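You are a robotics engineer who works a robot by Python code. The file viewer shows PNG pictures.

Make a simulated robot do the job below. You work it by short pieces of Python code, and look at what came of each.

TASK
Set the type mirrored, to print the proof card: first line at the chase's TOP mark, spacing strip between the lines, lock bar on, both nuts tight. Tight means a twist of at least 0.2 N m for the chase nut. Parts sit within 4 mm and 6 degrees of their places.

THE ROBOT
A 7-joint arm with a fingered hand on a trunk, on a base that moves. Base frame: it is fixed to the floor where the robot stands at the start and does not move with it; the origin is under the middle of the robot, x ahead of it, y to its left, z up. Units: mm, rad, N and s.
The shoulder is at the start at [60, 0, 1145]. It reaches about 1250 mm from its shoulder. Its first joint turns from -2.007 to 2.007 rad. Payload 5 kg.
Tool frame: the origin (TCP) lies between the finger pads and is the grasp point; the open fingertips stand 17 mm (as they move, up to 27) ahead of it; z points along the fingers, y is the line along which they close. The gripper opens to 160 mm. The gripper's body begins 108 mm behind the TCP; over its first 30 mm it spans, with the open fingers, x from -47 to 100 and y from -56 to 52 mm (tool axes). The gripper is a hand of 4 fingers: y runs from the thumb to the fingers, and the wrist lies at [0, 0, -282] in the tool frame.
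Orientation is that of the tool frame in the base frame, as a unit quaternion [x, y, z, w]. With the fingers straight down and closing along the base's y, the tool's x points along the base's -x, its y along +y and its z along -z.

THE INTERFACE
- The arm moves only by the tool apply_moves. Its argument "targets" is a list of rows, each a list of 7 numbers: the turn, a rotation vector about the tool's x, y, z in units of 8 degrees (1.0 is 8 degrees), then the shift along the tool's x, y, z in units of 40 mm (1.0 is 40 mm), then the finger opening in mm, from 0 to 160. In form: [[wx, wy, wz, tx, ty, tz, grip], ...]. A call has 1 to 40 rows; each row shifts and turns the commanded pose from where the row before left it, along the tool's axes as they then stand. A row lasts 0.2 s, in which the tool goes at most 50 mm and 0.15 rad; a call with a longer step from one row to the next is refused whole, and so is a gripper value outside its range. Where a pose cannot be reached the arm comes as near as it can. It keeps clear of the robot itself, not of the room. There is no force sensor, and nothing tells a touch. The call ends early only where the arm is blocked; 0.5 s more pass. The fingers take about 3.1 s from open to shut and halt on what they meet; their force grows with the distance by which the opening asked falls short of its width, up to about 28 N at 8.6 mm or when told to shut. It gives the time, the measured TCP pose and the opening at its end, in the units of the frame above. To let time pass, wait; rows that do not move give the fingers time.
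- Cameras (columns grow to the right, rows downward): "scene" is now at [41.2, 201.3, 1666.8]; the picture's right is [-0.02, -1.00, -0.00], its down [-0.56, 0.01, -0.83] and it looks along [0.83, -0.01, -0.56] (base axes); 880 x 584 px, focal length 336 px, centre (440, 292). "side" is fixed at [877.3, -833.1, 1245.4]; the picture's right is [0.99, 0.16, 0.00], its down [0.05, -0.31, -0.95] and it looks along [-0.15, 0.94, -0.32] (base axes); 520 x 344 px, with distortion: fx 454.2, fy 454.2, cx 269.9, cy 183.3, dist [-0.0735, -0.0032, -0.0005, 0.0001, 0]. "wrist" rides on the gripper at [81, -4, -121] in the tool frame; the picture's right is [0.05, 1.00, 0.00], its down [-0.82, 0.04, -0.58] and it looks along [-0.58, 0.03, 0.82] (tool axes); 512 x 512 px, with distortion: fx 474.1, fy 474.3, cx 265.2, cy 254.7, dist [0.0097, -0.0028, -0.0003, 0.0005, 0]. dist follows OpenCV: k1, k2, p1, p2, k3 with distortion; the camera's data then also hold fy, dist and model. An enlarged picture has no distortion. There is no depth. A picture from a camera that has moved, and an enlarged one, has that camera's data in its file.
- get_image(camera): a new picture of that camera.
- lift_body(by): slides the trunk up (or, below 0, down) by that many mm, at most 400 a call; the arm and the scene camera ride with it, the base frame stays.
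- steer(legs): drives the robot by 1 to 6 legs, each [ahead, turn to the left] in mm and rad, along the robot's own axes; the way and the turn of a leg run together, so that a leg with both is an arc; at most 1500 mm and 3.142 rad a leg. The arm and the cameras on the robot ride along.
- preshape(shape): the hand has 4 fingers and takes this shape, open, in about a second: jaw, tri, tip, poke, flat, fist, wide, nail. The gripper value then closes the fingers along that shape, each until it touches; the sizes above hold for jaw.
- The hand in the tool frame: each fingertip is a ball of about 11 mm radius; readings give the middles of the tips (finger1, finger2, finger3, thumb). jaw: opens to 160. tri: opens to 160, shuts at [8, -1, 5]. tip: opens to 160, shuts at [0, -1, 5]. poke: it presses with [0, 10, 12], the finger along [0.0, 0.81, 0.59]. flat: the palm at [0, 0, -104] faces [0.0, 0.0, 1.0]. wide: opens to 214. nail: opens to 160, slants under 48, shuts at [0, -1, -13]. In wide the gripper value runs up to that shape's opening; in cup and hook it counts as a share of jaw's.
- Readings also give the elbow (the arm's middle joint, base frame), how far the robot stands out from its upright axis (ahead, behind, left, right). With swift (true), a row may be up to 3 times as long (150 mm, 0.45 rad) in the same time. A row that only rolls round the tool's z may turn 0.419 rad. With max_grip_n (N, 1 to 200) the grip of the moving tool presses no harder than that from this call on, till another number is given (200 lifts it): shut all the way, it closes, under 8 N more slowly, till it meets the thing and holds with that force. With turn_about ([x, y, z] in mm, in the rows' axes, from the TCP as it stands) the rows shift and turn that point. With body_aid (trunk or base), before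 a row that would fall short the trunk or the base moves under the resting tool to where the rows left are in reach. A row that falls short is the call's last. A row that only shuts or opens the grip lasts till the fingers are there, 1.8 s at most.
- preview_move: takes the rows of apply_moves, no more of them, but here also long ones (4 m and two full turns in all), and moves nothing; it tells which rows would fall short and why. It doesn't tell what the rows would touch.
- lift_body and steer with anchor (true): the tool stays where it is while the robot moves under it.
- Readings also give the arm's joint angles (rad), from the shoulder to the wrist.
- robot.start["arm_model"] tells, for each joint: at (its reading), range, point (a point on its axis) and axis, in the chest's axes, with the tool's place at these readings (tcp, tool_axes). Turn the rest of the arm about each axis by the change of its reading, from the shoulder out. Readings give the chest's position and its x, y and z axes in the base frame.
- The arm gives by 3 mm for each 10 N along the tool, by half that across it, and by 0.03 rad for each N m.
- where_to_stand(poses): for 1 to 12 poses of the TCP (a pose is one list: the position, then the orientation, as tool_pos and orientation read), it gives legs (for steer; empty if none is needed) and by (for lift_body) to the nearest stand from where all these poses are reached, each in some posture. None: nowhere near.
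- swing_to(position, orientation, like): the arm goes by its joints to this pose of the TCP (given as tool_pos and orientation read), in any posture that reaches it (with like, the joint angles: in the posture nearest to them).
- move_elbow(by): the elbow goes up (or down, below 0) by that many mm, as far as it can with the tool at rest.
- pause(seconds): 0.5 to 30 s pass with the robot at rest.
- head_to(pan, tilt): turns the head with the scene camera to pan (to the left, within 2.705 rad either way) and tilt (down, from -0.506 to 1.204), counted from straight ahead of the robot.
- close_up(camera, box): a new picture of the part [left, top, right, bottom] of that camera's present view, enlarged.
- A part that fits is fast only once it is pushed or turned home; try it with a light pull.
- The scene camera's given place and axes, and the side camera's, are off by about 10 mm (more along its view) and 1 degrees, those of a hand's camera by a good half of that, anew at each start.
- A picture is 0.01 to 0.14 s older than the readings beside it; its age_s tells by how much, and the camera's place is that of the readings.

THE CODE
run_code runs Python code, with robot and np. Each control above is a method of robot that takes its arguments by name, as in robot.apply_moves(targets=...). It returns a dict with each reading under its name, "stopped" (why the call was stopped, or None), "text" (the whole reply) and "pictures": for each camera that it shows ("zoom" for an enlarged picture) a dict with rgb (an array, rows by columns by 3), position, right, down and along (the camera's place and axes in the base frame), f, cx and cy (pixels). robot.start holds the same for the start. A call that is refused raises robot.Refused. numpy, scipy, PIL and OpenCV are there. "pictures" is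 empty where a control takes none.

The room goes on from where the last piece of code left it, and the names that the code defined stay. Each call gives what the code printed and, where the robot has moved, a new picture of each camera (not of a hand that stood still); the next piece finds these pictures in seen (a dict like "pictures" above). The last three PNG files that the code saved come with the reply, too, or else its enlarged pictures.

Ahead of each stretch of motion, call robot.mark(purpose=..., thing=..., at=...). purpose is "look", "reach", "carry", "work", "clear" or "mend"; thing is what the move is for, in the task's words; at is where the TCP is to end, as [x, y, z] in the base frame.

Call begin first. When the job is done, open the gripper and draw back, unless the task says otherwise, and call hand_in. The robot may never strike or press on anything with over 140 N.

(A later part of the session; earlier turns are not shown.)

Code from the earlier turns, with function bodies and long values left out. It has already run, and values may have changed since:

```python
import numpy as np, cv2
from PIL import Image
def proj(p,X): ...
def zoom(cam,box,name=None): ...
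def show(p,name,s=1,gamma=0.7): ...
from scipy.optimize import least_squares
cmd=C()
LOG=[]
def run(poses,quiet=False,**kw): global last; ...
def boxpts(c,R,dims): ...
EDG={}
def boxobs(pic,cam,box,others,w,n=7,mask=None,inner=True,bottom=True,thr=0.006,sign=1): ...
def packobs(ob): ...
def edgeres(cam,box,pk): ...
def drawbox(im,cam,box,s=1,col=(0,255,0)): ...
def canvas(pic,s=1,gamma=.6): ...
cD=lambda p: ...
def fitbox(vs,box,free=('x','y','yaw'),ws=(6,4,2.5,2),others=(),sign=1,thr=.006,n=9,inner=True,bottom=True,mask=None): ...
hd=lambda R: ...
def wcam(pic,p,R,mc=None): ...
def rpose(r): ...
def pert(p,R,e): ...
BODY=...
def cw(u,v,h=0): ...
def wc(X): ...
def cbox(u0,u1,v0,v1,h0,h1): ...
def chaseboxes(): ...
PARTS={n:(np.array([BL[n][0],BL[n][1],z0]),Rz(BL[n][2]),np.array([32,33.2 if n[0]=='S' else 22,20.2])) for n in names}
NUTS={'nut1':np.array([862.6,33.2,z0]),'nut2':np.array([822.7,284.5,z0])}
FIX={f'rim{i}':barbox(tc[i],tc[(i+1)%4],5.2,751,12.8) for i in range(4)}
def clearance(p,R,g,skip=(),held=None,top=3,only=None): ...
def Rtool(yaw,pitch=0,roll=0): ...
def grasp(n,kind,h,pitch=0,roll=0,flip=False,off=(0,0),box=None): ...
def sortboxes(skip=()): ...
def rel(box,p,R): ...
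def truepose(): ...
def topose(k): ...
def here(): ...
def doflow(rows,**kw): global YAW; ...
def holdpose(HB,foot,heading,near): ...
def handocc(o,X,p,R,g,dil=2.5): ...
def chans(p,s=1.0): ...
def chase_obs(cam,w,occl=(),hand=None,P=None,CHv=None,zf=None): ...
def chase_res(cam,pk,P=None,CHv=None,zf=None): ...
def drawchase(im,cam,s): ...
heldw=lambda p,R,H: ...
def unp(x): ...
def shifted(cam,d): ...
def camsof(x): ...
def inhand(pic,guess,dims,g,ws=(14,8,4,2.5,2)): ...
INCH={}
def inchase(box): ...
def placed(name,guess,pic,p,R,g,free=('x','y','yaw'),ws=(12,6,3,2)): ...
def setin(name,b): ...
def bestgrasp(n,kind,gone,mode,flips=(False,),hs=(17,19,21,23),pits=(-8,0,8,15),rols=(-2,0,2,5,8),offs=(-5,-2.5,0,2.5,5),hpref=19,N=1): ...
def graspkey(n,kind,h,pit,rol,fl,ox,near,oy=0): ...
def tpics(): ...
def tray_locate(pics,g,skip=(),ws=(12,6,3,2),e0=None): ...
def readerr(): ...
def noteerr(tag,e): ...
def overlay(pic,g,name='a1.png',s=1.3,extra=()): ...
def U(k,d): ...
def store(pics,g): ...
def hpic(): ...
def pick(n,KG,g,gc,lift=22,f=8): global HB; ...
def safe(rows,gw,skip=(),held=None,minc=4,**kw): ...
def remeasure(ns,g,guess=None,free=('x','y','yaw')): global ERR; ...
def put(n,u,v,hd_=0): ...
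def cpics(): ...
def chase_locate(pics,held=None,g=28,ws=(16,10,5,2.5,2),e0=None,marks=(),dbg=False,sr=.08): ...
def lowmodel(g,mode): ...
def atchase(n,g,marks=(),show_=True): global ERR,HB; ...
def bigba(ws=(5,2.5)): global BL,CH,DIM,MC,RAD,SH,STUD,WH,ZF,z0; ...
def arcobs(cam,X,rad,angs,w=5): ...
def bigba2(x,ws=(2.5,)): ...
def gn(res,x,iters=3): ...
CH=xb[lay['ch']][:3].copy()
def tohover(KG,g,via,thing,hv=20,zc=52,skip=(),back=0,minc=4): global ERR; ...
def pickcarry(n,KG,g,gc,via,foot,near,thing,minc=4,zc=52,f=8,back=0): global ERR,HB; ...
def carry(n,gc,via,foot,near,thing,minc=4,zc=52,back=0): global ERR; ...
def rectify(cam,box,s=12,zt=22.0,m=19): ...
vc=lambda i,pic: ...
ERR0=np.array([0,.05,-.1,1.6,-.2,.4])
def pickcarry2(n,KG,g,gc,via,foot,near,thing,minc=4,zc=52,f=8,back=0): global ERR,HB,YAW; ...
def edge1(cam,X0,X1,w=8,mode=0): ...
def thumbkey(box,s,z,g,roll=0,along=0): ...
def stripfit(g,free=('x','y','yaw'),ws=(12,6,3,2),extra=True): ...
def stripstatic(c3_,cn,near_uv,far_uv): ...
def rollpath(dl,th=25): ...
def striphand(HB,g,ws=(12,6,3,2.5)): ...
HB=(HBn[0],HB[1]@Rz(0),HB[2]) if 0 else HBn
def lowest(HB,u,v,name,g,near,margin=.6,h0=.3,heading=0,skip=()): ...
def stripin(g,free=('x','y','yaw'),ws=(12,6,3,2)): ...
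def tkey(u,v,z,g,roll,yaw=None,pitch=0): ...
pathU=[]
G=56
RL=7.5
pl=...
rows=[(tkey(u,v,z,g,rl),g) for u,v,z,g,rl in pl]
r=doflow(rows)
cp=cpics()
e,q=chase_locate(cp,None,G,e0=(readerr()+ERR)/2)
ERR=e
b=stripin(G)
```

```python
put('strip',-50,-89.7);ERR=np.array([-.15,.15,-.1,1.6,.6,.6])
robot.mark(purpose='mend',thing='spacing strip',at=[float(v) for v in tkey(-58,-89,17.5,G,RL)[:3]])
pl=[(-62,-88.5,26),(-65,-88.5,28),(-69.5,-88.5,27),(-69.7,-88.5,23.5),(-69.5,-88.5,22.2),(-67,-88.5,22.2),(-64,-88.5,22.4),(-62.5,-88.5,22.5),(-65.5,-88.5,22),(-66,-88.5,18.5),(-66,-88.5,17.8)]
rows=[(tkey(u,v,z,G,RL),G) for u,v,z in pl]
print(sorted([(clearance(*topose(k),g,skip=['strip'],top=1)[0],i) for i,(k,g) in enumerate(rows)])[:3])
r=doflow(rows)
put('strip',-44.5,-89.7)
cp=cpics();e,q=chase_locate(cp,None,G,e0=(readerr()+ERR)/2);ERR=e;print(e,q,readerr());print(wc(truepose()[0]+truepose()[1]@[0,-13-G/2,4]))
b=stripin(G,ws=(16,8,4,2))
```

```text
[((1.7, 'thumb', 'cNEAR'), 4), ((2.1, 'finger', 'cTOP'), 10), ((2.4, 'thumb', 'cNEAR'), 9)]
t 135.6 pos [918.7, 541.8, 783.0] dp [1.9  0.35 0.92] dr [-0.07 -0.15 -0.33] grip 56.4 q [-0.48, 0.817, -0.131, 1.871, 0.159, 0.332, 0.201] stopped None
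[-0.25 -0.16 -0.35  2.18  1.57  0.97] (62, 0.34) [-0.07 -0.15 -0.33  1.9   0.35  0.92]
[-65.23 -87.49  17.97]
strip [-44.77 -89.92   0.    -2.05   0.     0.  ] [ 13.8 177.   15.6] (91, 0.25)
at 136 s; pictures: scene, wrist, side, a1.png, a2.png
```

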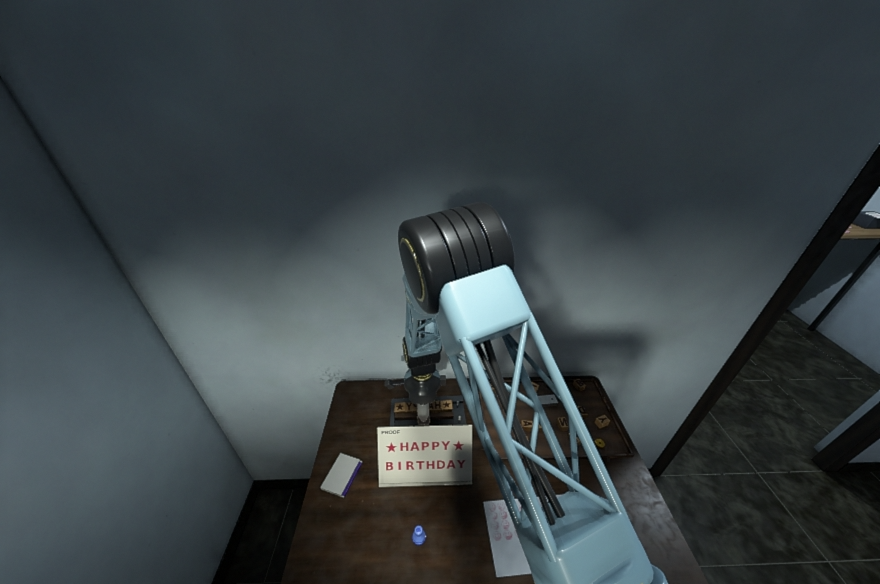

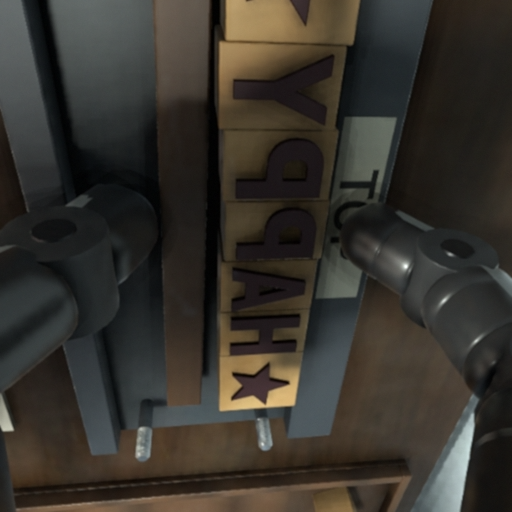

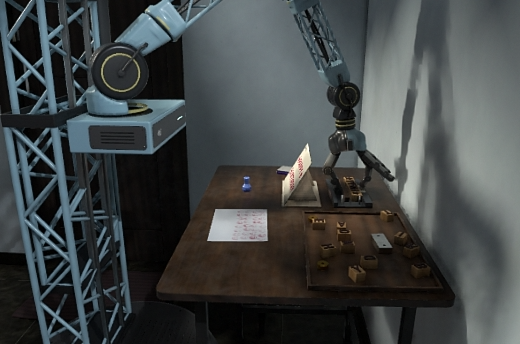

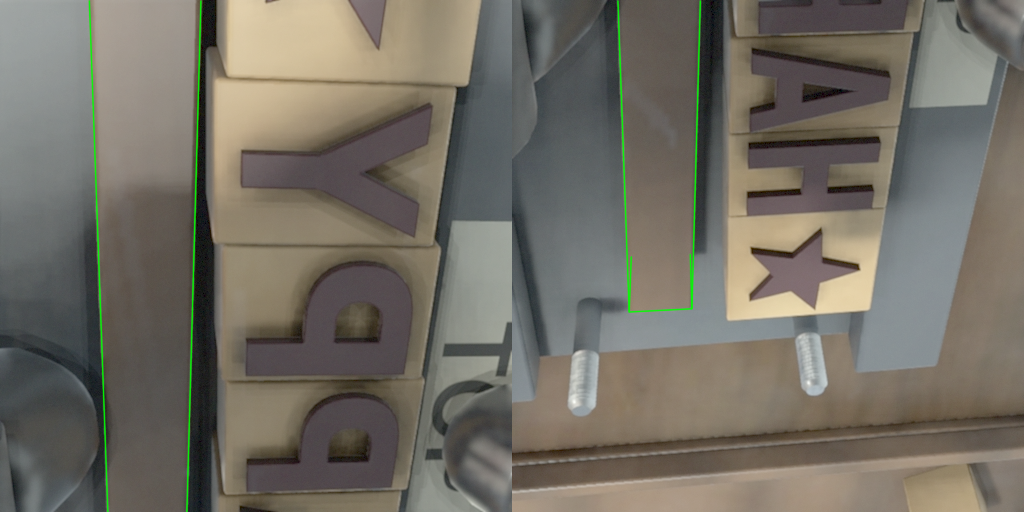

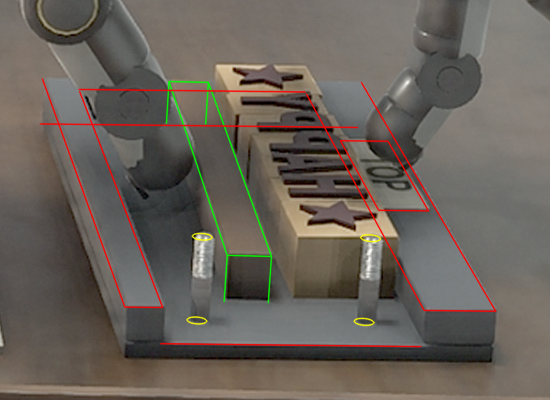

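```python
robot.mark(purpose='work',thing='spacing strip',at=[float(v) for v in tkey(-57,-89,17.5,G,RL)[:3]])
rows=[(tkey(u,-89,z,G,RL),G) for u,z in [(-65,17.4),(-62.5,17.4),(-60,17.4),(-58,17.4),(-56.6,17.4),(-56.6,17.4),(-56.6,17.4),(-61,17.8)]]
r=doflow(rows)
put('strip',-39,-89.7)
cp=cpics();e,q=chase_locate(cp,None,G,e0=(readerr()+ERR)/2);ERR=e;print(e,q,readerr());print(wc(truepose()[0]+truepose()[1]@[0,-13-G/2,4]))
b=stripin(G,ws=(8,4,2))
```

```text
t 137.6 pos [924.1, 540.6, 782.9] dp [ 2.86 -0.2   1.19] dr [-0.09  0.03  0.01] grip 56.3 q [-0.466, 0.822, -0.126, 1.855, 0.154, 0.347, 0.188] stopped None
[-0.34 -0.02 -0.05  2.56  0.76  1.25] (61, 0.4) [-0.09  0.03  0.01  2.86 -0.2   1.19]
[-60.78 -90.08  18.18]
strip [-39.01 -89.67   0.    -0.02   0.     0.  ] [ 13.8 177.   15.6] (64, 0.17)
at 138 s; pictures: scene, wrist, side, a1.png, a2.png
```

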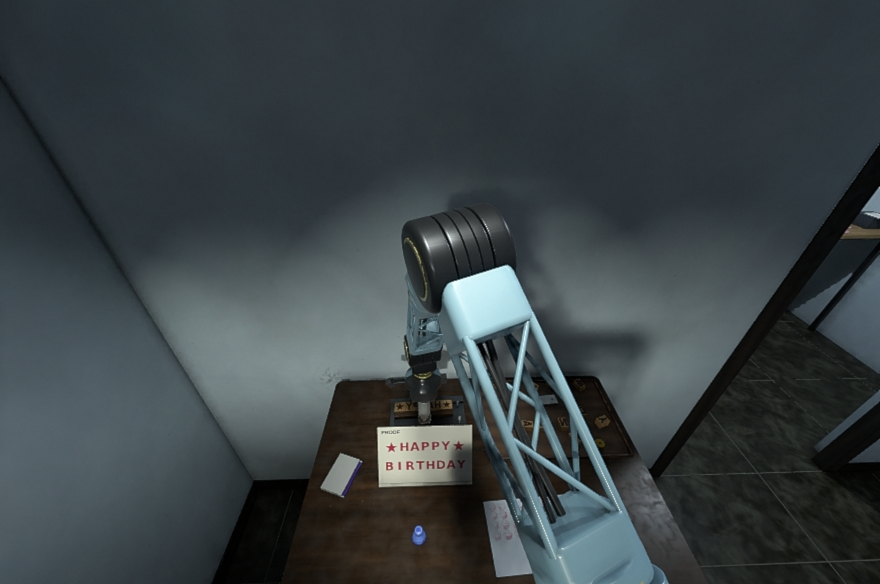

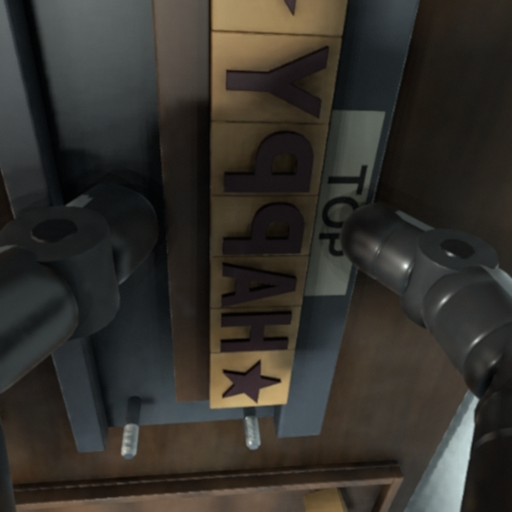

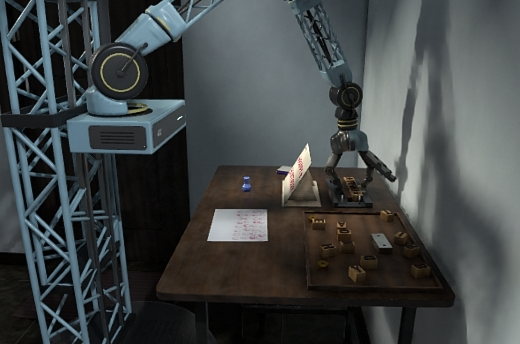

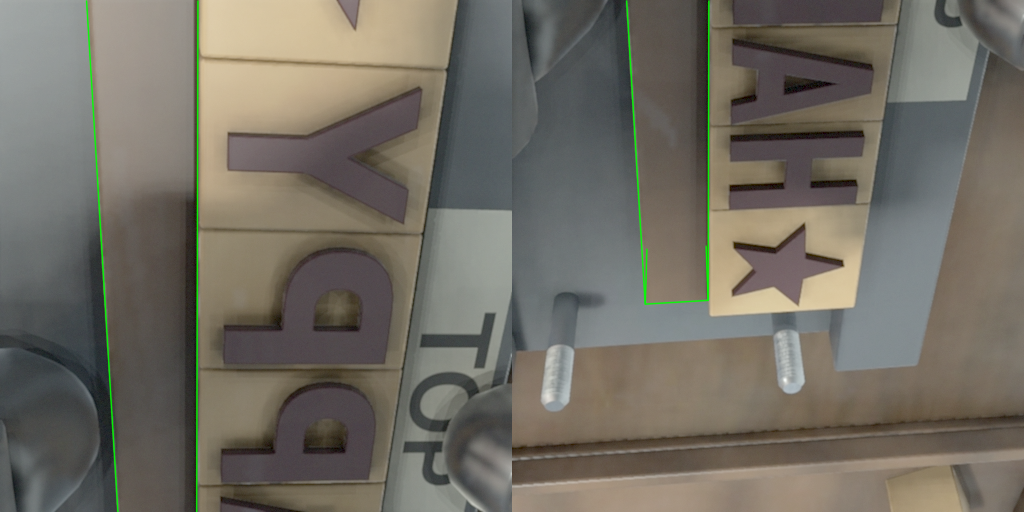

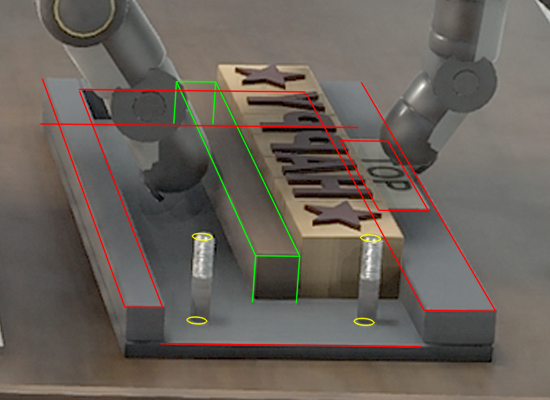

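```python
setin('strip',b)
def bestgrasp2(n,kind,gone,flips=(False,),N=2,rpref=4,mode='mid'):
    w=PARTS[n][2][0 if kind=='b' else 1];H=lowmodel(w+5,mode);res=[]
    H={k:(v if k in('finger','thumb','splay','spare','mid') else v[::2]) for k,v in H.items()}
    far=[m for m in PARTS if np.linalg.norm(PARTS[m][0][:2]-PARTS[n][0][:2])>170]+['card','cardbase','cTOP','cLEFT','cNEAR','cFLOOR','stud1','stud2','table','rib-28','rib-160']
    for fl in flips:
     for h in (19,20,21,22,23):
      for pit in (-5,0,5,10):
       for rol in (-3,-1.5,0,2,4,7):
        ht=h+1-(13+w/2)*np.sin(np.radians(rol));hf=h-1+(11+w/2)*np.sin(np.radians(rol))
        if ht>24.6 or hf>23.2 or ht<16.5: continue
        for ox in (-3,0,2,4):
         for oy in (0,1):
            p,R=grasp(n,kind,h,pit,rol,fl,(ox,oy));c=clearance(p,R,0,skip=list(gone)+far+[n],only=H,top=3)
            m=min(min(d-(5 if b=='WALL' else -1 if b in('tray','rim0','rim1','rim3') else 0) for d,a,b in c),2.5)
            res.append((round(m-.04*abs(pit)-.04*abs(rol-rpref)-.2*abs(ox)-.12*max(0,ht-20)-.12*max(0,hf-20)-.1*oy,2),fl,h,pit,rol,ox,oy,c))
    res.sort(key=lambda t:-t[0]);return res[:N]
gone=list(INCH)
for n,kind in [('B','a'),('I','a'),('R','a'),('T','a'),('H1','a'),('D','a'),('A2','a'),('Y1','a'),('Y1','b')]:
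    for x in bestgrasp2(n,kind,[g for g in gone if g!=n],N=1): print(n,kind,round(hd(PARTS[n][1])-(90 if kind=='a' else 0)),x)
    gone.append(n)
```

```text
B a -243 (2.22, False, 19, 5, 2, 0, 0, [(2.7, 'mid', 'bar'), (3.1, 'thumb', 'rim1'), (3.6, 'thumb', 'tray')])
I a -206 (np.float64(1.72), False, 20, 0, 0, 2, 1, [(1.5, 'thumb', 'rim1'), (5.0, 'finger', 'bar'), (6.0, 'thumb', 'tray')])
R a -223 (np.float64(0.81), False, 22, 5, -3, 0, 0, [(0.8, 'thumb', 'rim1'), (4.8, 'mid', 'bar'), (7.3, 'finger', 'tray')])
T a -149 (2.34, False, 19, 0, 0, 0, 0, [(1.6, 'thumb', 'rim1'), (5.0, 'thumb', 'tray'), (8.3, 'thumb', 'table')])
H1 a -61 (2.5, False, 19, 0, 4, 0, 0, [(3.0, 'thumb', 'tray'), (4.7, 'mid', 'Y1'), (6.4, 'thumb', 'table')])
D a -256 (2.5, False, 19, 0, 4, 0, 0, [(3.0, 'thumb', 'tray'), (6.4, 'thumb', 'table'), (12.4, 'mid', 'bar')])
A2 a -179 (2.5, False, 19, 0, 4, 0, 0, [(2.5, 'finger', 'E'), (3.0, 'thumb', 'tray'), (6.4, 'thumb', 'table')])
Y1 a 28 (2.5, False, 19, 0, 4, 0, 0, [(3.0, 'thumb', 'tray'), (6.4, 'thumb', 'table'), (18.2, 'thumb', 'rim0')])
Y1 b 118 (np.float64(2.29), False, 20, 0, 4, 0, 1, [(1.7, 'thumb', 'rim0'), (2.9, 'mid', 'N'), (3.7, 'thumb', 'tray')])
at 138 s; pictures: none, as the robot has not moved
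```

```python
import inspect
print(here(), ERR, ERR0)
for k,v in PARTS.items(): print(k,v)
print(INCH); print(NUTS); print(FIX)
```

```text
[923.8  541.55 782.96   9.55   0.06   7.36] [-0.34 -0.02 -0.05  2.56  0.76  1.25] [ 0.    0.05 -0.1   1.6  -0.2   0.4 ]
T (array([1020.05,  336.14,  754.34]), array([[ 0.51,  0.86,  0.  ],
       [-0.86,  0.51,  0.  ],
       [ 0.  ,  0.  ,  1.  ]]), array([32. , 22. , 20.2]))
P1 (array([928.05, 543.63, 755.56]), array([[ 0.99, -0.16,  0.  ],
       [ 0.16,  0.99,  0.  ],
       [ 0.  ,  0.  ,  1.  ]]), array([32. , 22. , 20.2]))
I (array([1042.56,  196.48,  754.34]), array([[-0.44,  0.9 ,  0.  ],
       [-0.9 , -0.44,  0.  ],
       [ 0.  ,  0.  ,  1.  ]]), array([32. , 22. , 20.2]))
R (array([1059.79,  132.59,  754.34]), array([[-0.68,  0.74,  0.  ],
       [-0.74, -0.68,  0.  ],
       [ 0.  ,  0.  ,  1.  ]]), array([32. , 22. , 20.2]))
A1 (array([931.62, 521.71, 755.56]), array([[ 0.99, -0.16,  0.  ],
       [ 0.16,  0.99,  0.  ],
       [ 0.  ,  0.  ,  1.  ]]), array([32. , 22. , 20.2]))
B (array([1067.77,   41.43,  754.34]), array([[-0.89,  0.46,  0.  ],
       [-0.46, -0.89,  0.  ],
       [ 0.  ,  0.  ,  1.  ]]), array([32. , 22. , 20.2]))
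P2 (array([924.49, 565.44, 755.56]), array([[ 0.99, -0.16,  0.  ],
       [ 0.16,  0.99,  0.  ],
       [ 0.  ,  0.  ,  1.  ]]), array([32. , 22. , 20.2]))
D (array([960.89,  60.98, 754.34]), array([[-0.97,  0.25,  0.  ],
       [-0.25, -0.97,  0.  ],
       [ 0.  ,  0.  ,  1.  ]]), array([32. , 22. , 20.2]))
S1 (array([939.65, 472.42, 755.56]), array([[ 0.99, -0.16,  0.  ],
       [ 0.16,  0.99,  0.  ],
       [ 0.  ,  0.  ,  1.  ]]), array([32. , 33.2, 20.2]))
Y1 (array([934.47,   5.  , 754.34]), array([[-0.47, -0.88,  0.  ],
       [ 0.88, -0.47,  0.  ],
       [ 0.  ,  0.  ,  1.  ]]), array([32. , 22. , 20.2]))
S2 (array([916.52, 614.39, 755.56]), array([[ 0.99, -0.16,  0.  ],
       [ 0.16,  0.99,  0.  ],
       [ 0.  ,  0.  ,  1.  ]]), array([32. , 33.2, 20.2]))
H1 (array([869.59,  99.42, 754.34]), array([[ 0.88, -0.48,  0.  ],
       [ 0.48,  0.88,  0.  ],
       [ 0.  ,  0.  ,  1.  ]]), array([32. , 22. , 20.2]))
Y2 (array([920.95, 587.15, 755.56]), array([[ 0.99, -0.16,  0.  ],
       [ 0.16,  0.99,  0.  ],
       [ 0.  ,  0.  ,  1.  ]]), array([32. , 22. , 20.2]))
H2 (array([935.17, 499.9 , 755.56]), array([[ 0.99, -0.16,  0.  ],
       [ 0.16,  0.99,  0.  ],
       [ 0.  ,  0.  ,  1.  ]]), array([32. , 22. , 20.2]))
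E (array([839.99, 244.86, 754.34]), array([[ 0.99, -0.12,  0.  ],
       [ 0.12,  0.99,  0.  ],
       [ 0.  ,  0.  ,  1.  ]]), array([32. , 22. , 20.2]))
A2 (array([897.93, 231.06, 754.34]), array([[ 0.02,  1.  ,  0.  ],
       [-1.  ,  0.02,  0.  ],
       [ 0.  ,  0.  ,  1.  ]]), array([32. , 22. , 20.2]))
O (array([905.53, 188.87, 754.34]), array([[ 1.  , -0.08,  0.  ],
       [ 0.08,  1.  ,  0.  ],
       [ 0.  ,  0.  ,  1.  ]]), array([32. , 22. , 20.2]))
N (array([913.58, 125.41, 754.34]), array([[ 0.99, -0.16,  0.  ],
       [ 0.16,  0.99,  0.  ],
       [ 0.  ,  0.  ,  1.  ]]), array([32. , 22. , 20.2]))
strip (array([905.62, 538.79, 755.56]), array([[ 0.99, -0.16,  0.  ],
       [ 0.16,  0.99,  0.  ],
       [ 0.  ,  0.  ,  1.  ]]), array([ 13.8, 177. ,  15.6]))
bar (array([993.64, 166.95, 754.34]), array([[-0.2 , -0.98,  0.  ],
       [ 0.98, -0.2 ,  0.  ],
       [ 0.  ,  0.  ,  1.  ]]), array([77.75, 31.26, 14.96]))
{'S2': 1, 'Y2': 1, 'P2': 1, 'P1': 1, 'A1': 1, 'H2': 1, 'S1': 1, 'strip': 1}
{'nut1': array([861.81,  32.93, 754.34]), 'nut2': array([821.91, 284.23, 754.34])}
{'rim0': (array([969.71, -32.72, 750.29]), array([[ 0.99, -0.12,  0.  ],
       [ 0.12,  0.99,  0.  ],
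       [ 0.  ,  0.  ,  1.  ]]), array([260.83,   5.2 ,  12.8 ])), 'rim1': (array([1075.56,  178.73,  750.29]), array([[-0.12, -0.99,  0.  ],
       [ 0.99, -0.12,  0.  ],
       [ 0.  ,  0.  ,  1.  ]]), array([393.23,   5.2 ,  12.8 ])), 'rim2': (array([923.36, 358.03, 750.29]), array([[-0.99,  0.12,  0.  ],
       [-0.12, -0.99,  0.  ],
       [ 0.  ,  0.  ,  1.  ]]), array([259.26,   5.2 ,  12.8 ])), 'rim3': (array([817.51, 146.58, 750.29]), array([[ 0.12,  0.99,  0.  ],
       [-0.99,  0.12,  0.  ],
       [ 0.  ,  0.  ,  1.  ]]), array([393.75,   5.2 ,  12.8 ])), 'tray': (array([946.21, 162.73, 750.29]), array([[ 0.99, -0.12,  0.  ],
       [ 0.12,  0.99,  0.  ],
       [ 0.  ,  0.  ,  1.  ]]), array([260.  , 393.  ,   4.05])), 'card': (array([754.21, 515.68, 817.27]), array([[ 0.51, -0.11, -0.85],
       [ 0.06,  0.99, -0.1 ],
       [ 0.86,  0.  ,  0.51]]), array([155.59, 244.  ,   4.  ])), 'cardbase': (array([766.96, 517.23, 750.29]), array([[-0.11, -0.99,  0.  ],
       [ 0.99, -0.11,  0.  ],
       [ 0.  ,  0.  ,  1.  ]]), array([242.56, 115.  ,   6.  ])), 'rib-28': (array([773.82, 579.8 , 750.56]), array([[ 0.99, -0.16,  0.  ],
       [ 0.16,  0.99,  0.  ],
       [ 0.  ,  0.  ,  1.  ]]), array([55,  4, 65])), 'rib-160': (array([795.05, 449.51, 750.56]), array([[ 0.99, -0.16,  0.  ],
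       [ 0.16,  0.99,  0.  ],
       [ 0.  ,  0.  ,  1.  ]]), array([55,  4, 65]))}
at 138 s; pictures: none, as the robot has not moved
```

```python
z1=zoom('scene',[380,330,620,489]);show(z1,'a1.png')
z2=zoom('side',[305,160,392,218]);show(z2,'a2.png')
z3=robot.get_image(camera='wrist')['pictures']['wrist'];show(z3,'a3.png',1.4)
for n,kind in (('B','a'),('I','a'),('R','a'),('T','a'),('H1','a'),('D','a'),('A2','a')):
    pass
print({k:len(v) for k,v in BODY.items()})
```

```text
{'palm': 75, 'back': 18, 'cam': 27, 'wrist': 6, 'spare': 30, 'splay': 50}
at 138 s; pictures: a1.png, a2.png, a3.png
```

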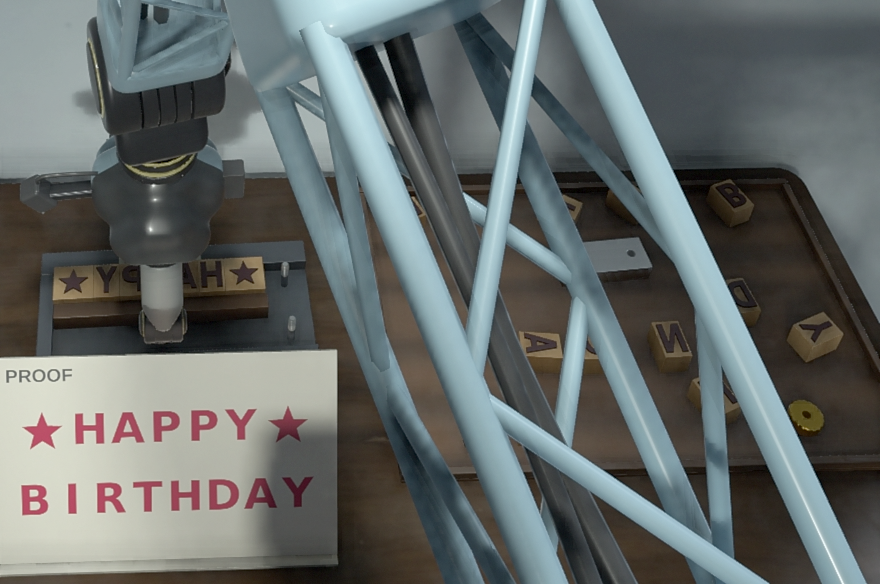

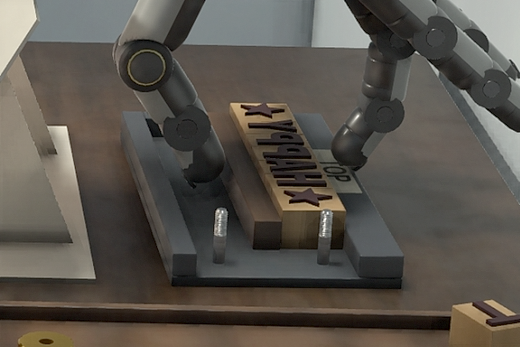

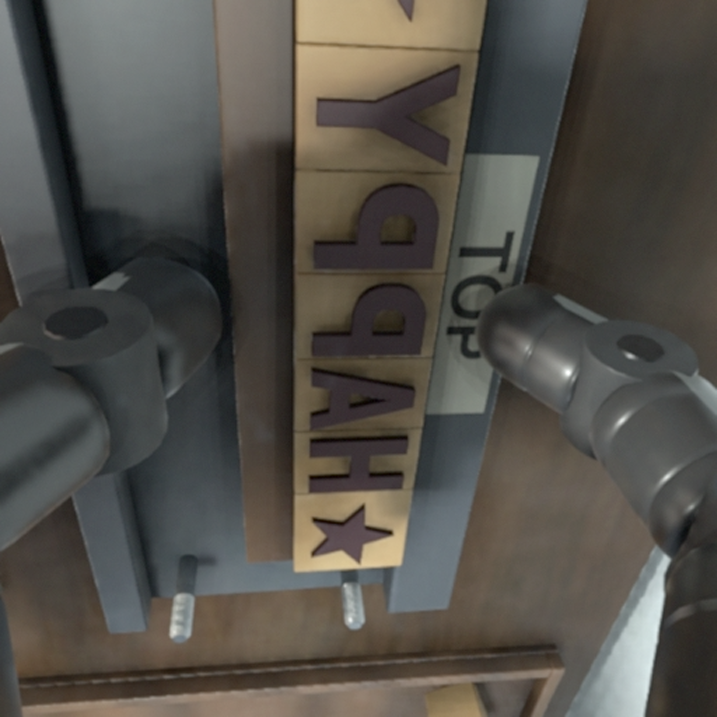

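```python
for r_ in bestgrasp2('B','a',[],N=3): print(r_)
KG=graspkey('B','a',19,6,2,False,0,117);print(KG,clearance(*topose(KG),28,skip=['B'],top=4))
r=tohover(KG,28,[[935,400,840,42,0,4],[1005,170,842,100,4,2]],'type B',back=10)
```

```text
(2.22, False, 19, 5, 2, 0, 0, [(2.7, 'mid', 'bar'), (3.1, 'thumb', 'rim1'), (3.6, 'thumb', 'tray')])
(2.2, False, 19, 5, 4, 0, 1, [(2.6, 'thumb', 'tray'), (2.7, 'thumb', 'rim1'), (6.0, 'thumb', 'table')])
(np.float64(2.2), False, 20, 5, 2, 0, 0, [(3.6, 'mid', 'bar'), (3.7, 'thumb', 'rim1'), (4.6, 'thumb', 'tray')])
[1067.38   41.03  778.31  117.33    6.      2.  ] [(-5.7, 'spare', 'R'), (2.9, 'thumb', 'rim1'), (3.5, 'thumb', 'tray'), (5.7, 'spare', 'bar')]
clear [(0.7, 'thumb', 'strip', 1), (2.9, 'finger', 'P1', 1), (5.9, 'finger', 'A1', 1), (8.3, 'finger', 'P2', 1)] 18 every row is in reach
t 141.6 pos [1066.8, 41.7, 799.8] dp [1.02 0.47 1.89] dr [ 0.11 -0.08  0.04] grip 29.1 q [0.726, 1.005, 0.499, 1.508, -0.499, 0.702, -2.007] stopped None
[ 0.06  0.01 -0.04  1.31  0.86  0.61] (55, 0.26) [ 0.11 -0.08  0.04  1.02  0.47  1.89]
at 142 s; pictures: scene, wrist, side, a1.png
```

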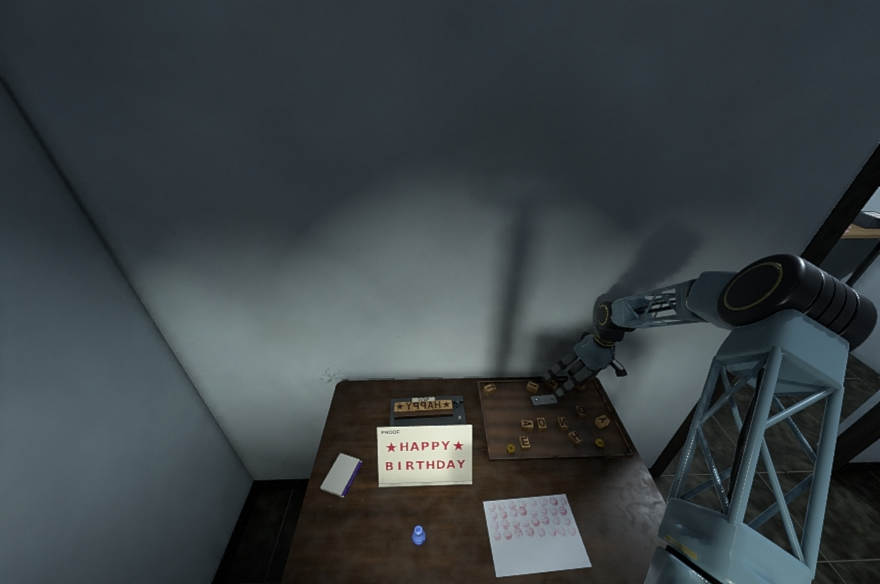

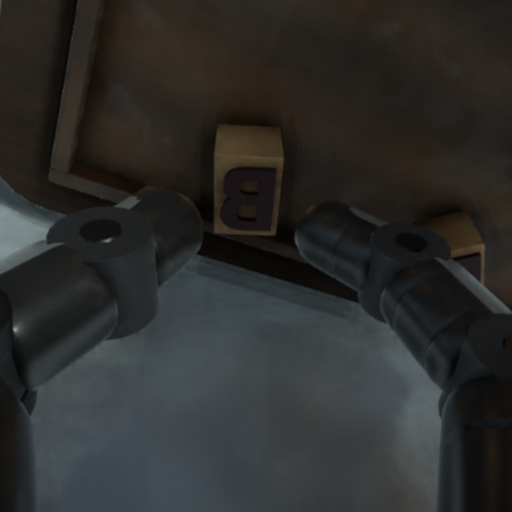

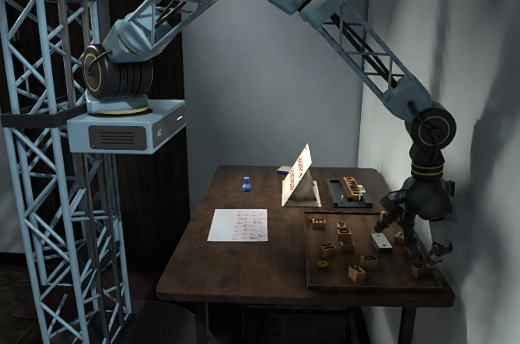

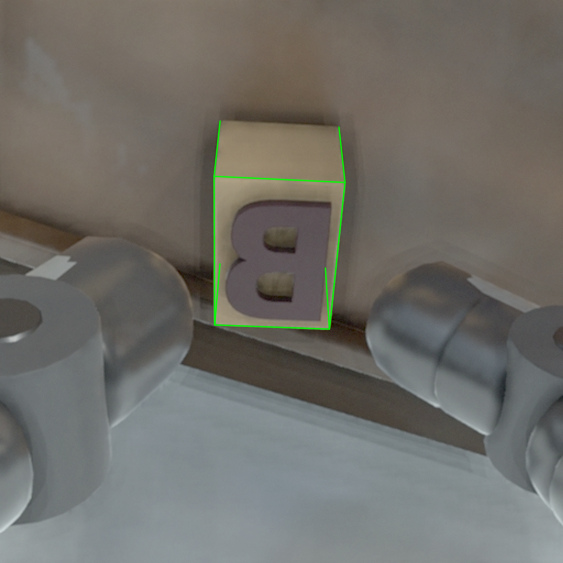

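```python
for L in LOG[-40:]:
    r_=L['r'];p,R=rpose(r_)
    ft=r_.get('fingertips')
    if ft is None:
        print([k for k in r_ if 'finger' in k.lower()]);break
for k,v in last.items():
    if k not in('pictures',): print(k,str(v)[:200])
```

```text
stopped None
text time_s: 141.6
tool_pos: [1066.8, 41.7, 799.8]
orientation: [-0.238, 0.97, 0.03, 0.048]
grip_width: 29.1
shape: tip
fingertips: [[29.9, 122.9, -13.6], [0.5, 24.5, 5.9], [-30.6, 124.8, -14.6], [-0.3, -2
time_s 141.6
tool_pos [1066.8, 41.7, 799.8]
orientation [-0.238, 0.97, 0.03, 0.048]
grip_width 29.1
shape tip
fingertips [[29.9, 122.9, -13.6], [0.5, 24.5, 5.9], [-30.6, 124.8, -14.6], [-0.3, -27.2, 3.7]]
joint angles [0.726, 1.005, 0.499, 1.508, -0.499, 0.702, -2.007]
elbow [694.0, 1.6, 1380.7]
joints allow a turn about the tool's z of [6.109, -1.396]
trunk travel left (down, up) [-500.0, 490.0]
robot x, y, heading [260.6, 230.9, 0.11]
stands out [823.0, 310.0, 350.0, 374.0]
chest position [260.0, 231.9, 1145.1]
chest axes [[0.9938, 0.1109, 0.0], [-0.1109, 0.9938, 0.0002], [0.0, -0.0002, 1.0]]
head pan, tilt [-0.017, 0.593]
at 142 s; pictures: none, as the robot has not moved
```

```python
for L in LOG[-46:]:
    r_=L['r'];print(r_['time_s'],r_['grip_width'],round(r_['tool_pos'][2]),r_['fingertips'][0],r_['fingertips'][2])
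for a in [(19,6,2,0),(19.5,6,4,0),(20,6,5,0),(20,6,6,0)]:
    K=graspkey('B','a',a[0],a[1],a[2],False,0,117,oy=a[3])
    print(a,clearance(*topose(K),0,skip=['B'],top=3,only=lowmodel(28,'mid')),clearance(*topose(K),0,skip=['B'],top=2,only=lowmodel(28,'both')))
    c,R=rel(PARTS['B'],*topose(K));H_=(c,R,sortboxes()['B'][2])
    for v in (-139,-141,-143,-150):
        k=holdpose(H_,cw(-62.4,v,.3),CH[2],-81);print('   ',v,clearance(*topose(k),27,skip=['B'],top=3))
```

```text
13.2 40.2 823 [29.5, 123.5, -14.4] [-30.5, 123.6, -13.8]
14.5 38.1 783 [29.8, 124.5, -14.5] [-30.0, 124.6, -15.2]
16.0 28.6 783 [30.0, 113.1, -6.1] [-30.0, 112.7, -5.7]
16.9 28.1 795 [29.6, 95.2, 4.1] [-29.9, 96.1, 3.9]
21.2 28.2 809 [29.6, 95.2, 4.1] [-30.2, 94.8, 3.6]
22.3 28.0 786 [29.6, 95.2, 4.1] [-30.2, 94.8, 3.6]
23.6 39.9 786 [29.6, 95.2, 4.1] [-30.2, 94.8, 3.6]
28.8 37.8 803 [30.9, 120.9, -11.9] [-30.3, 124.0, -15.0]
30.7 28.9 782 [29.7, 111.4, -3.7] [-30.2, 113.1, -6.2]
35.8 29.5 799 [31.0, 94.6, 4.0] [-29.6, 94.9, 4.8]
37.7 36.7 785 [30.0, 95.7, 2.7] [-30.4, 95.8, 3.7]
41.9 27.2 800 [30.5, 125.4, -15.3] [-29.9, 124.6, -15.4]
43.9 19.0 780 [30.3, 113.9, -6.7] [-29.7, 115.0, -8.0]
49.7 18.6 797 [29.6, 94.3, 3.5] [-29.6, 94.7, 5.0]
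52.0 26.7 779 [29.9, 121.2, -12.4] [-29.9, 120.6, -12.0]
54.3 38.0 801 [29.8, 125.3, -14.5] [-29.5, 123.0, -12.7]
56.2 29.0 782 [30.7, 113.9, -5.3] [-29.8, 110.6, -4.4]
58.5 29.0 799 [30.2, 100.6, 3.7] [-30.2, 99.6, 3.8]
61.5 36.5 787 [30.1, 120.4, -10.8] [-29.7, 121.2, -12.7]
67.2 26.5 801 [30.1, 123.7, -12.5] [-29.7, 121.6, -12.6]
69.1 20.0 784 [30.3, 111.1, -3.4] [-29.9, 111.7, -4.1]
72.8 19.0 798 [29.5, 95.1, 5.2] [-29.7, 94.5, 4.7]
75.1 25.1 783 [30.5, 117.6, -9.4] [-30.0, 119.9, -10.5]
77.8 36.7 801 [30.8, 122.6, -13.0] [-30.2, 125.1, -14.7]
80.1 27.0 782 [29.9, 103.9, 0.9] [-29.9, 108.5, -2.7]
84.1 28.3 804 [29.4, 100.1, 3.4] [-30.1, 95.8, 4.8]
86.9 36.6 785 [29.4, 100.1, 3.4] [-30.1, 95.8, 4.8]
91.4 37.8 801 [30.5, 124.6, -13.6] [-30.3, 122.5, -12.6]
93.5 29.9 784 [29.6, 107.7, -1.6] [-30.1, 107.6, -2.3]
97.6 28.7 803 [30.1, 95.6, 3.4] [-30.5, 93.6, 3.9]
99.8 37.2 785 [29.7, 95.7, 4.5] [-29.3, 96.2, 4.3]
103.2 22.8 804 [29.5, 125.1, -15.7] [-29.8, 121.8, -11.6]
105.9 11.7 777 [30.8, 104.8, 0.6] [-30.2, 105.5, 1.0]
109.2 5.2 815 [29.4, 125.2, -15.1] [-30.0, 121.7, -13.4]
112.7 42.8 797 [29.4, 125.2, -15.1] [-30.0, 121.7, -13.4]
116.7 43.7 778 [29.4, 125.2, -15.1] [-30.0, 121.7, -13.4]
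119.6 44.3 778 [29.4, 125.2, -15.1] [-30.0, 121.7, -13.4]
122.5 11.5 773 [30.1, 111.0, -4.2] [-30.6, 110.6, -4.3]
123.8 11.5 802 [29.1, 95.1, 3.3] [-29.9, 95.0, 4.1]
127.3 11.5 802 [29.1, 95.1, 3.3] [-29.9, 95.0, 4.1]
128.4 11.6 786 [29.1, 95.1, 3.3] [-29.9, 95.0, 4.1]
129.5 18.9 786 [29.1, 95.1, 3.3] [-29.9, 95.0, 4.1]
133.3 55.8 789 [29.7, 123.9, -14.1] [-29.7, 121.6, -12.9]
135.6 56.4 783 [29.7, 123.9, -14.1] [-29.8, 123.6, -12.5]
137.6 56.3 783 [29.7, 123.9, -14.1] [-29.8, 123.6, -12.5]
141.6 29.1 800 [29.9, 122.9, -13.6] [-30.6, 124.8, -14.6]
(19, 6, 2, 0) [(2.1, 'mid', 'bar'), (2.9, 'thumb', 'rim1'), (3.5, 'thumb', 'tray')] [(-5.7, 'spare', 'R'), (2.1, 'mid', 'bar')]
    -139 [(3.8, 'thumb', 'cFLOOR'), (3.9, 'thumb', 'strip'), (4.0, 'finger', 'stud2')]
    -141 [(2.5, 'finger', 'stud2'), (3.8, 'thumb', 'cFLOOR'), (3.9, 'thumb', 'strip')]
    -143 [(1.1, 'finger', 'stud2'), (3.8, 'thumb', 'cFLOOR'), (3.9, 'thumb', 'strip')]
    -150 [(-3.5, 'finger', 'stud2'), (3.8, 'thumb', 'cFLOOR'), (3.9, 'thumb', 'strip')]
(19.5, 6, 4, 0) [(2.6, 'thumb', 'rim1'), (3.0, 'thumb', 'tray'), (6.4, 'mid', 'bar')] [(-2.1, 'spare', 'R'), (2.6, 'thumb', 'rim1')]
    -139 [(3.4, 'thumb', 'cFLOOR'), (3.9, 'thumb', 'strip'), (5.6, 'finger', 'stud2')]
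    -141 [(3.4, 'thumb', 'cFLOOR'), (3.9, 'thumb', 'strip'), (4.2, 'finger', 'stud2')]
    -143 [(3.0, 'finger', 'stud2'), (3.4, 'thumb', 'cFLOOR'), (3.9, 'thumb', 'strip')]
    -150 [(-2.0, 'finger', 'stud2'), (3.4, 'thumb', 'cFLOOR'), (3.9, 'thumb', 'strip')]
(20, 6, 5, 0) [(2.6, 'thumb', 'rim1'), (3.0, 'thumb', 'tray'), (6.4, 'thumb', 'table')] [(-0.1, 'spare', 'R'), (2.6, 'thumb', 'rim1')]
    -139 [(3.4, 'thumb', 'cFLOOR'), (4.0, 'thumb', 'strip'), (5.8, 'thumb', 'cNEAR')]
    -141 [(3.4, 'thumb', 'cFLOOR'), (4.0, 'thumb', 'strip'), (5.3, 'finger', 'stud2')]
    -143 [(3.4, 'thumb', 'cFLOOR'), (4.0, 'thumb', 'strip'), (4.1, 'finger', 'stud2')]
    -150 [(-1.3, 'finger', 'stud2'), (3.4, 'thumb', 'cFLOOR'), (4.0, 'thumb', 'strip')]
(20, 6, 6, 0) [(2.2, 'thumb', 'rim1'), (2.6, 'thumb', 'tray'), (5.9, 'thumb', 'table')] [(1.5, 'spare', 'R'), (2.2, 'thumb', 'rim1')]
    -139 [(2.9, 'thumb', 'cFLOOR'), (3.9, 'thumb', 'strip'), (5.6, 'thumb', 'cNEAR')]
    -141 [(2.9, 'thumb', 'cFLOOR'), (3.9, 'thumb', 'strip'), (5.6, 'thumb', 'cNEAR')]
    -143 [(2.9, 'thumb', 'cFLOOR'), (3.9, 'thumb', 'strip'), (4.7, 'finger', 'stud2')]
    -150 [(-0.8, 'finger', 'stud2'), (2.9, 'thumb', 'cFLOOR'), (3.9, 'thumb', 'strip')]
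at 142 s; pictures: none, as the robot has not moved
```

```python
KG=graspkey('B','a',19.8,6,5,False,0,117)
r=pickcarry2('B',KG,28,16,[[965,190,840,55,3,4],[925,400,840,-45,5,5]],(-65,-141,14),-81,'type B',back=10)
print(r['grip_width'])
if r['grip_width']>17: atchase('B',19)
```

```text
clear [(2.1, 'held', 'cNEAR', 28), (3.1, 'held', 'strip', 28), (4.9, 'held', 'rim1', 1), (9.1, 'back', 'WALL', 1)] 28 every row is in reach
t 150.2 pos [889.5, 485.8, 794.9] dp [2.42 1.18 0.98] dr [-0.01  0.    0.39] grip 19.6 q [-0.735, 0.904, -0.55, 1.819, 0.579, 0.719, 1.374] stopped None
19.6
err [-0.01  0.    0.39  1.76  1.22  0.4 ] (16, 0.12) read [-0.01  0.    0.39  2.42  1.18  0.98]
hand [-0.78 -0.31 -0.06  0.39 -1.11 -0.17] (77, 0.38) held at [ -64.32 -138.78   14.04    0.61   -0.27   -0.79]
at 150 s; pictures: scene, wrist, side, a1.png
```

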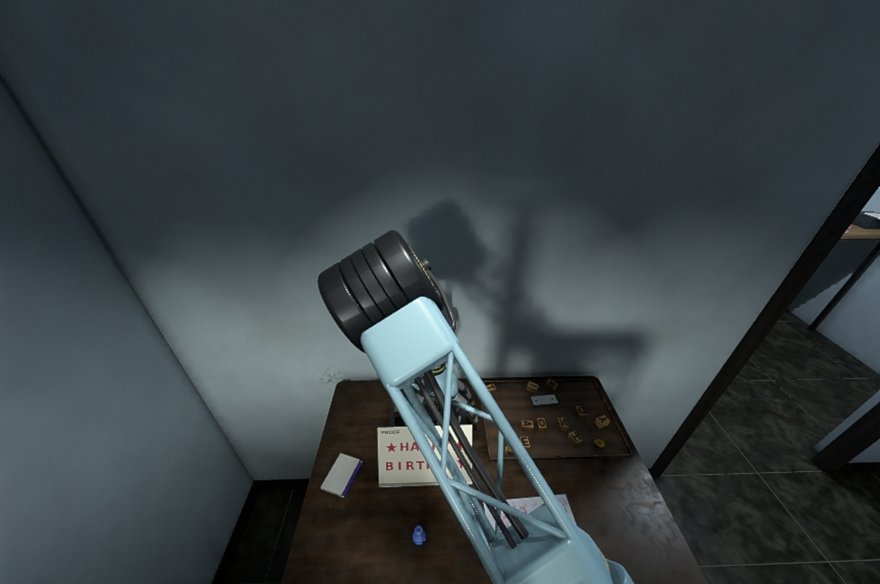

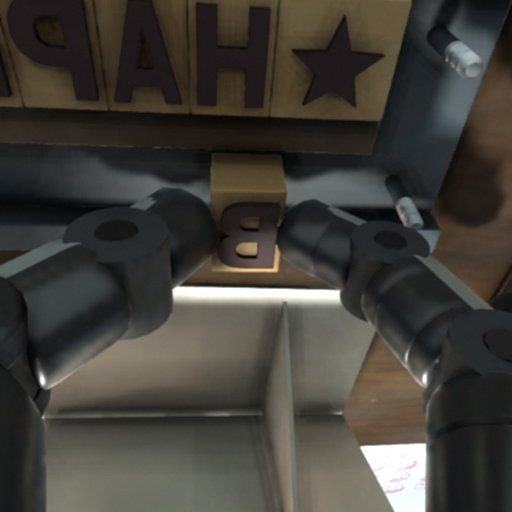

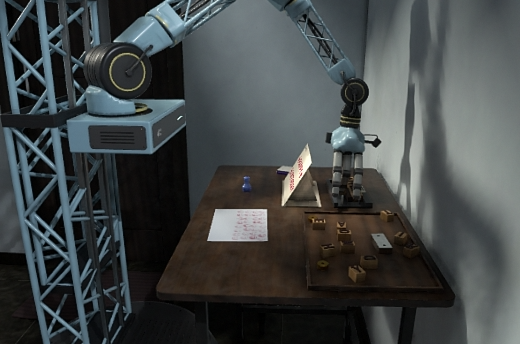

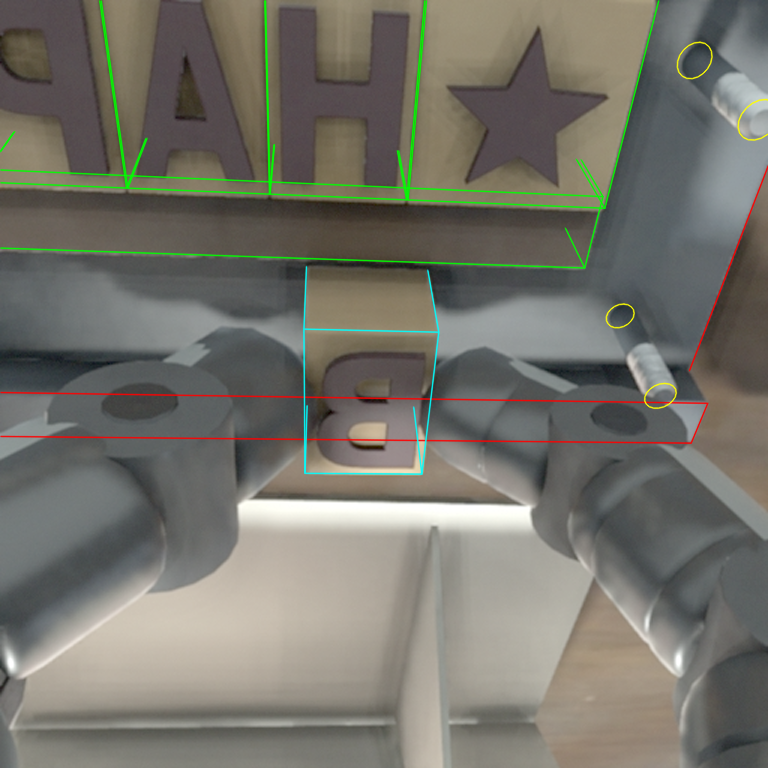

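```python
def loc2(g,held,e0=None,ws=(8,4,2.5,2),sr=.1,pics=None):
    """hand pose from the chase, the set type and the strip"""
    pics=cpics() if pics is None else pics
    e=np.r_[readerr()[:3],((readerr()+ERR0)/2 if e0 is None else e0)[3:]];e00=e.copy()
    for pic in pics: chans(pic)
    SB=sortboxes();SB['strip']=PARTS['strip']
    for w in ws:
        p,R=pert(cmd.p,cmd.R,e);hw=[heldw(p,R,held)] if held is not None else []
        occ=[PARTS[n] for n in INCH]+hw
        PK=[(pic,chase_obs(wcam(pic,p,R),w,occ+[FIX['card']],(p,R,g))) for pic in pics];PK=[x for x in PK if x[1] is not None]
        OB=[]
        for pic in pics:
            cam=wcam(pic,p,R)
            for n in ['S2','Y2','P2','P1','A1','H2','S1','strip']:
                b=SB[n];oth=[PARTS[m] for m in INCH if m!=n]+hw+[(c,Rb,dd-[0,0,1.5]) for k,(c,Rb,dd) in chaseboxes().items() if k!='cFLOOR']
                ob=boxobs(cam,cam,b,oth,w,n=25 if n=='strip' else 7,thr=.004,bottom=False,sign=0 if n=='strip' else 1,mask=lambda X,uv:~handocc(cam['position'],X,p,R,g))
                if len(ob)>2: OB.append((pic,b,packobs(ob),n))
        def res(x):
            p,R=pert(cmd.p,cmd.R,x);cs={id(pic):wcam(pic,p,R) for pic in pics}
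            return np.concatenate([chase_res(cs[id(pic)],pk) for pic,pk in PK]+[edgeres(cs[id(pic)],b,pk) for pic,b,pk,n in OB])
        def full(x):
            r_=res(x);k=max(.7,w/5);r_=np.sign(r_)*k*np.sqrt(2*(np.sqrt(1+(r_/k)**2)-1))
            return np.r_[r_,(x-e00)/np.array([sr]*3+[1.]*3)]
        s=least_squares(full,e);e=s.x
    return e,(len(s.fun),round(float(np.median(np.abs(s.fun))),2))
def view2(g,held=True,box=[130,60,400,330],s=1.6,name='a1.png'):
    pic=zoom('wrist',box);cam=wcam(pic,*truepose());im=canvas(pic,s,.5);drawchase(im,cam,s)
    for m in INCH: drawbox(im,cam,PARTS[m],s)
    if held: drawbox(im,cam,heldw(*truepose(),HB),s,(0,255,255))
    Image.fromarray(im).save(name)
e,q=loc2(19,HB);print(e,q);ERR=e;print(inchase(heldw(*truepose(),HB)));view2(19)
z=zoom('side',[305,160,392,218]);show(z,'a2.png',1.6)
```

```text
[-0.03  0.06  0.3   2.89  2.28  1.81] (91, 0.19)
[ -63.05 -137.93   15.44    0.51   -0.33   -0.8 ]
at 150 s; pictures: a1.png, a2.png
```

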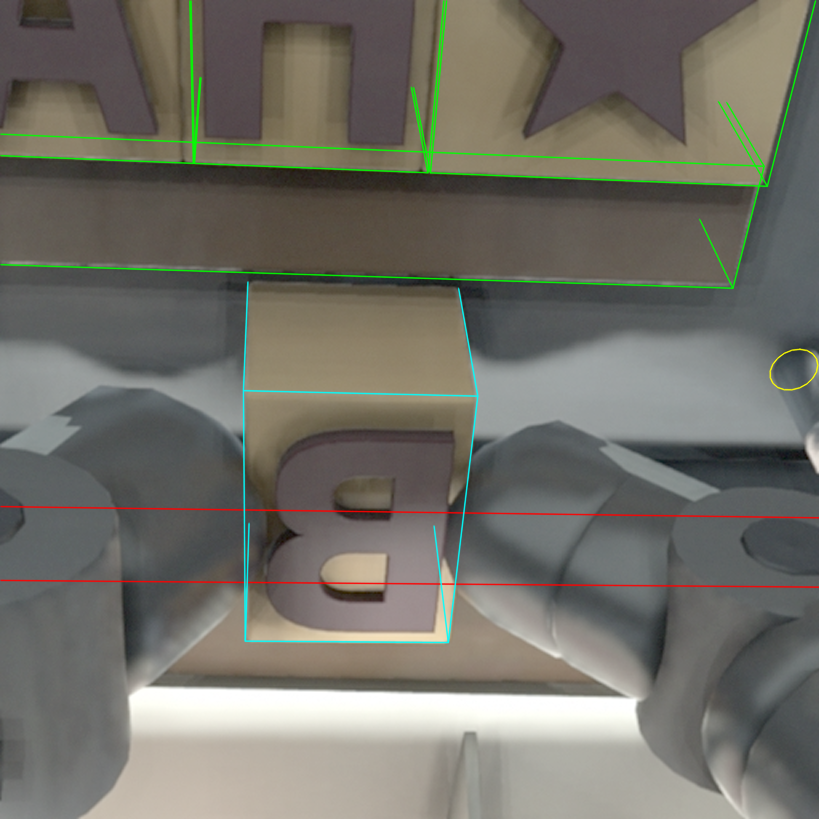

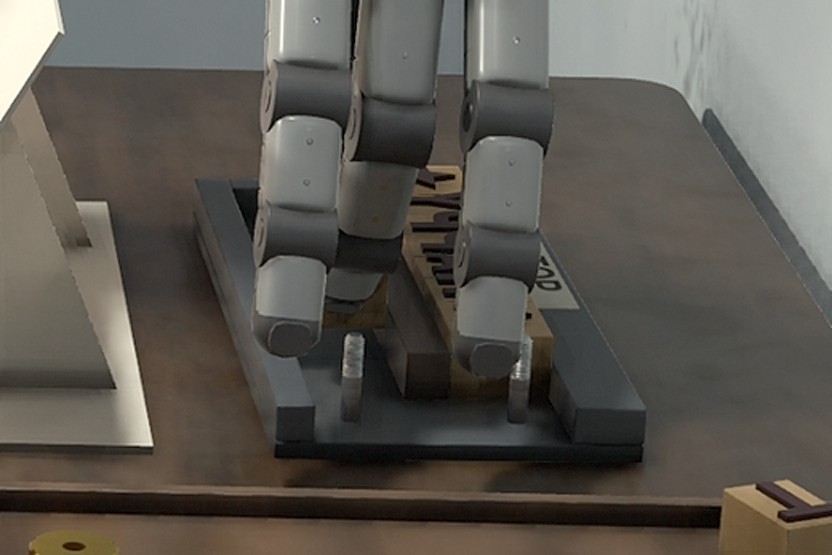

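```python
def sideview(boxes,box=[305,160,392,218],crop=(150,120,330,260),s=5,name='a2.png'):
    z=zoom('side',box);cam=cD(z);im=canvas(z,s,.45);drawchase(im,cam,s)
    for m in ('strip','S1'): drawbox(im,cam,PARTS[m],s)
    for b,c in boxes:
        P=proj(cam,boxpts(*b))*s
        for (i,j) in EDG+[(0,1),(1,3),(3,2),(2,0)][:0]: cv2.line(im,tuple(np.int32((P[i]-.5)*16)),tuple(np.int32((P[j]-.5)*16)),c,1,cv2.LINE_AA,4)
    Image.fromarray(im[crop[1]*s:crop[3]*s,crop[0]*s:crop[2]*s]).save(name)
e1=np.array([-0.01,0.,0.39,1.76,1.22,0.4])
sideview([(heldw(*truepose(),HB),(0,255,255)),(heldw(*pert(cmd.p,cmd.R,e1),HB),(255,0,255))])
```

```text
Traceback (most recent call last):
  File "code97", line 9, in <module>
    sideview([(heldw(*truepose(),HB),(0,255,255)),(heldw(*pert(cmd.p,cmd.R,e1),HB),(255,0,255))])
    ~~~~~~~~^^^^^^^^^^^^^^^^^^^^^^^^^^^^^^^^^^^^^^^^^^^^^^^^^^^^^^^^^^^^^^^^^^^^^^^^^^^^^^^^^^^^^
  File "code97", line 6, in sideview
    for (i,j) in EDG+[(0,1),(1,3),(3,2),(2,0)][:0]: cv2.line(im,tuple(np.int32((P[i]-.5)*16)),tuple(np.int32((P[j]-.5)*16)),c,1,cv2.LINE_AA,4)
                 ~~~^~~~~~~~~~~~~~~~~~~~~~~~~~~~~~
TypeError: unsupported operand type(s) for +: 'dict' and 'list'
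at 150 s; pictures: 386_zoom.png
```

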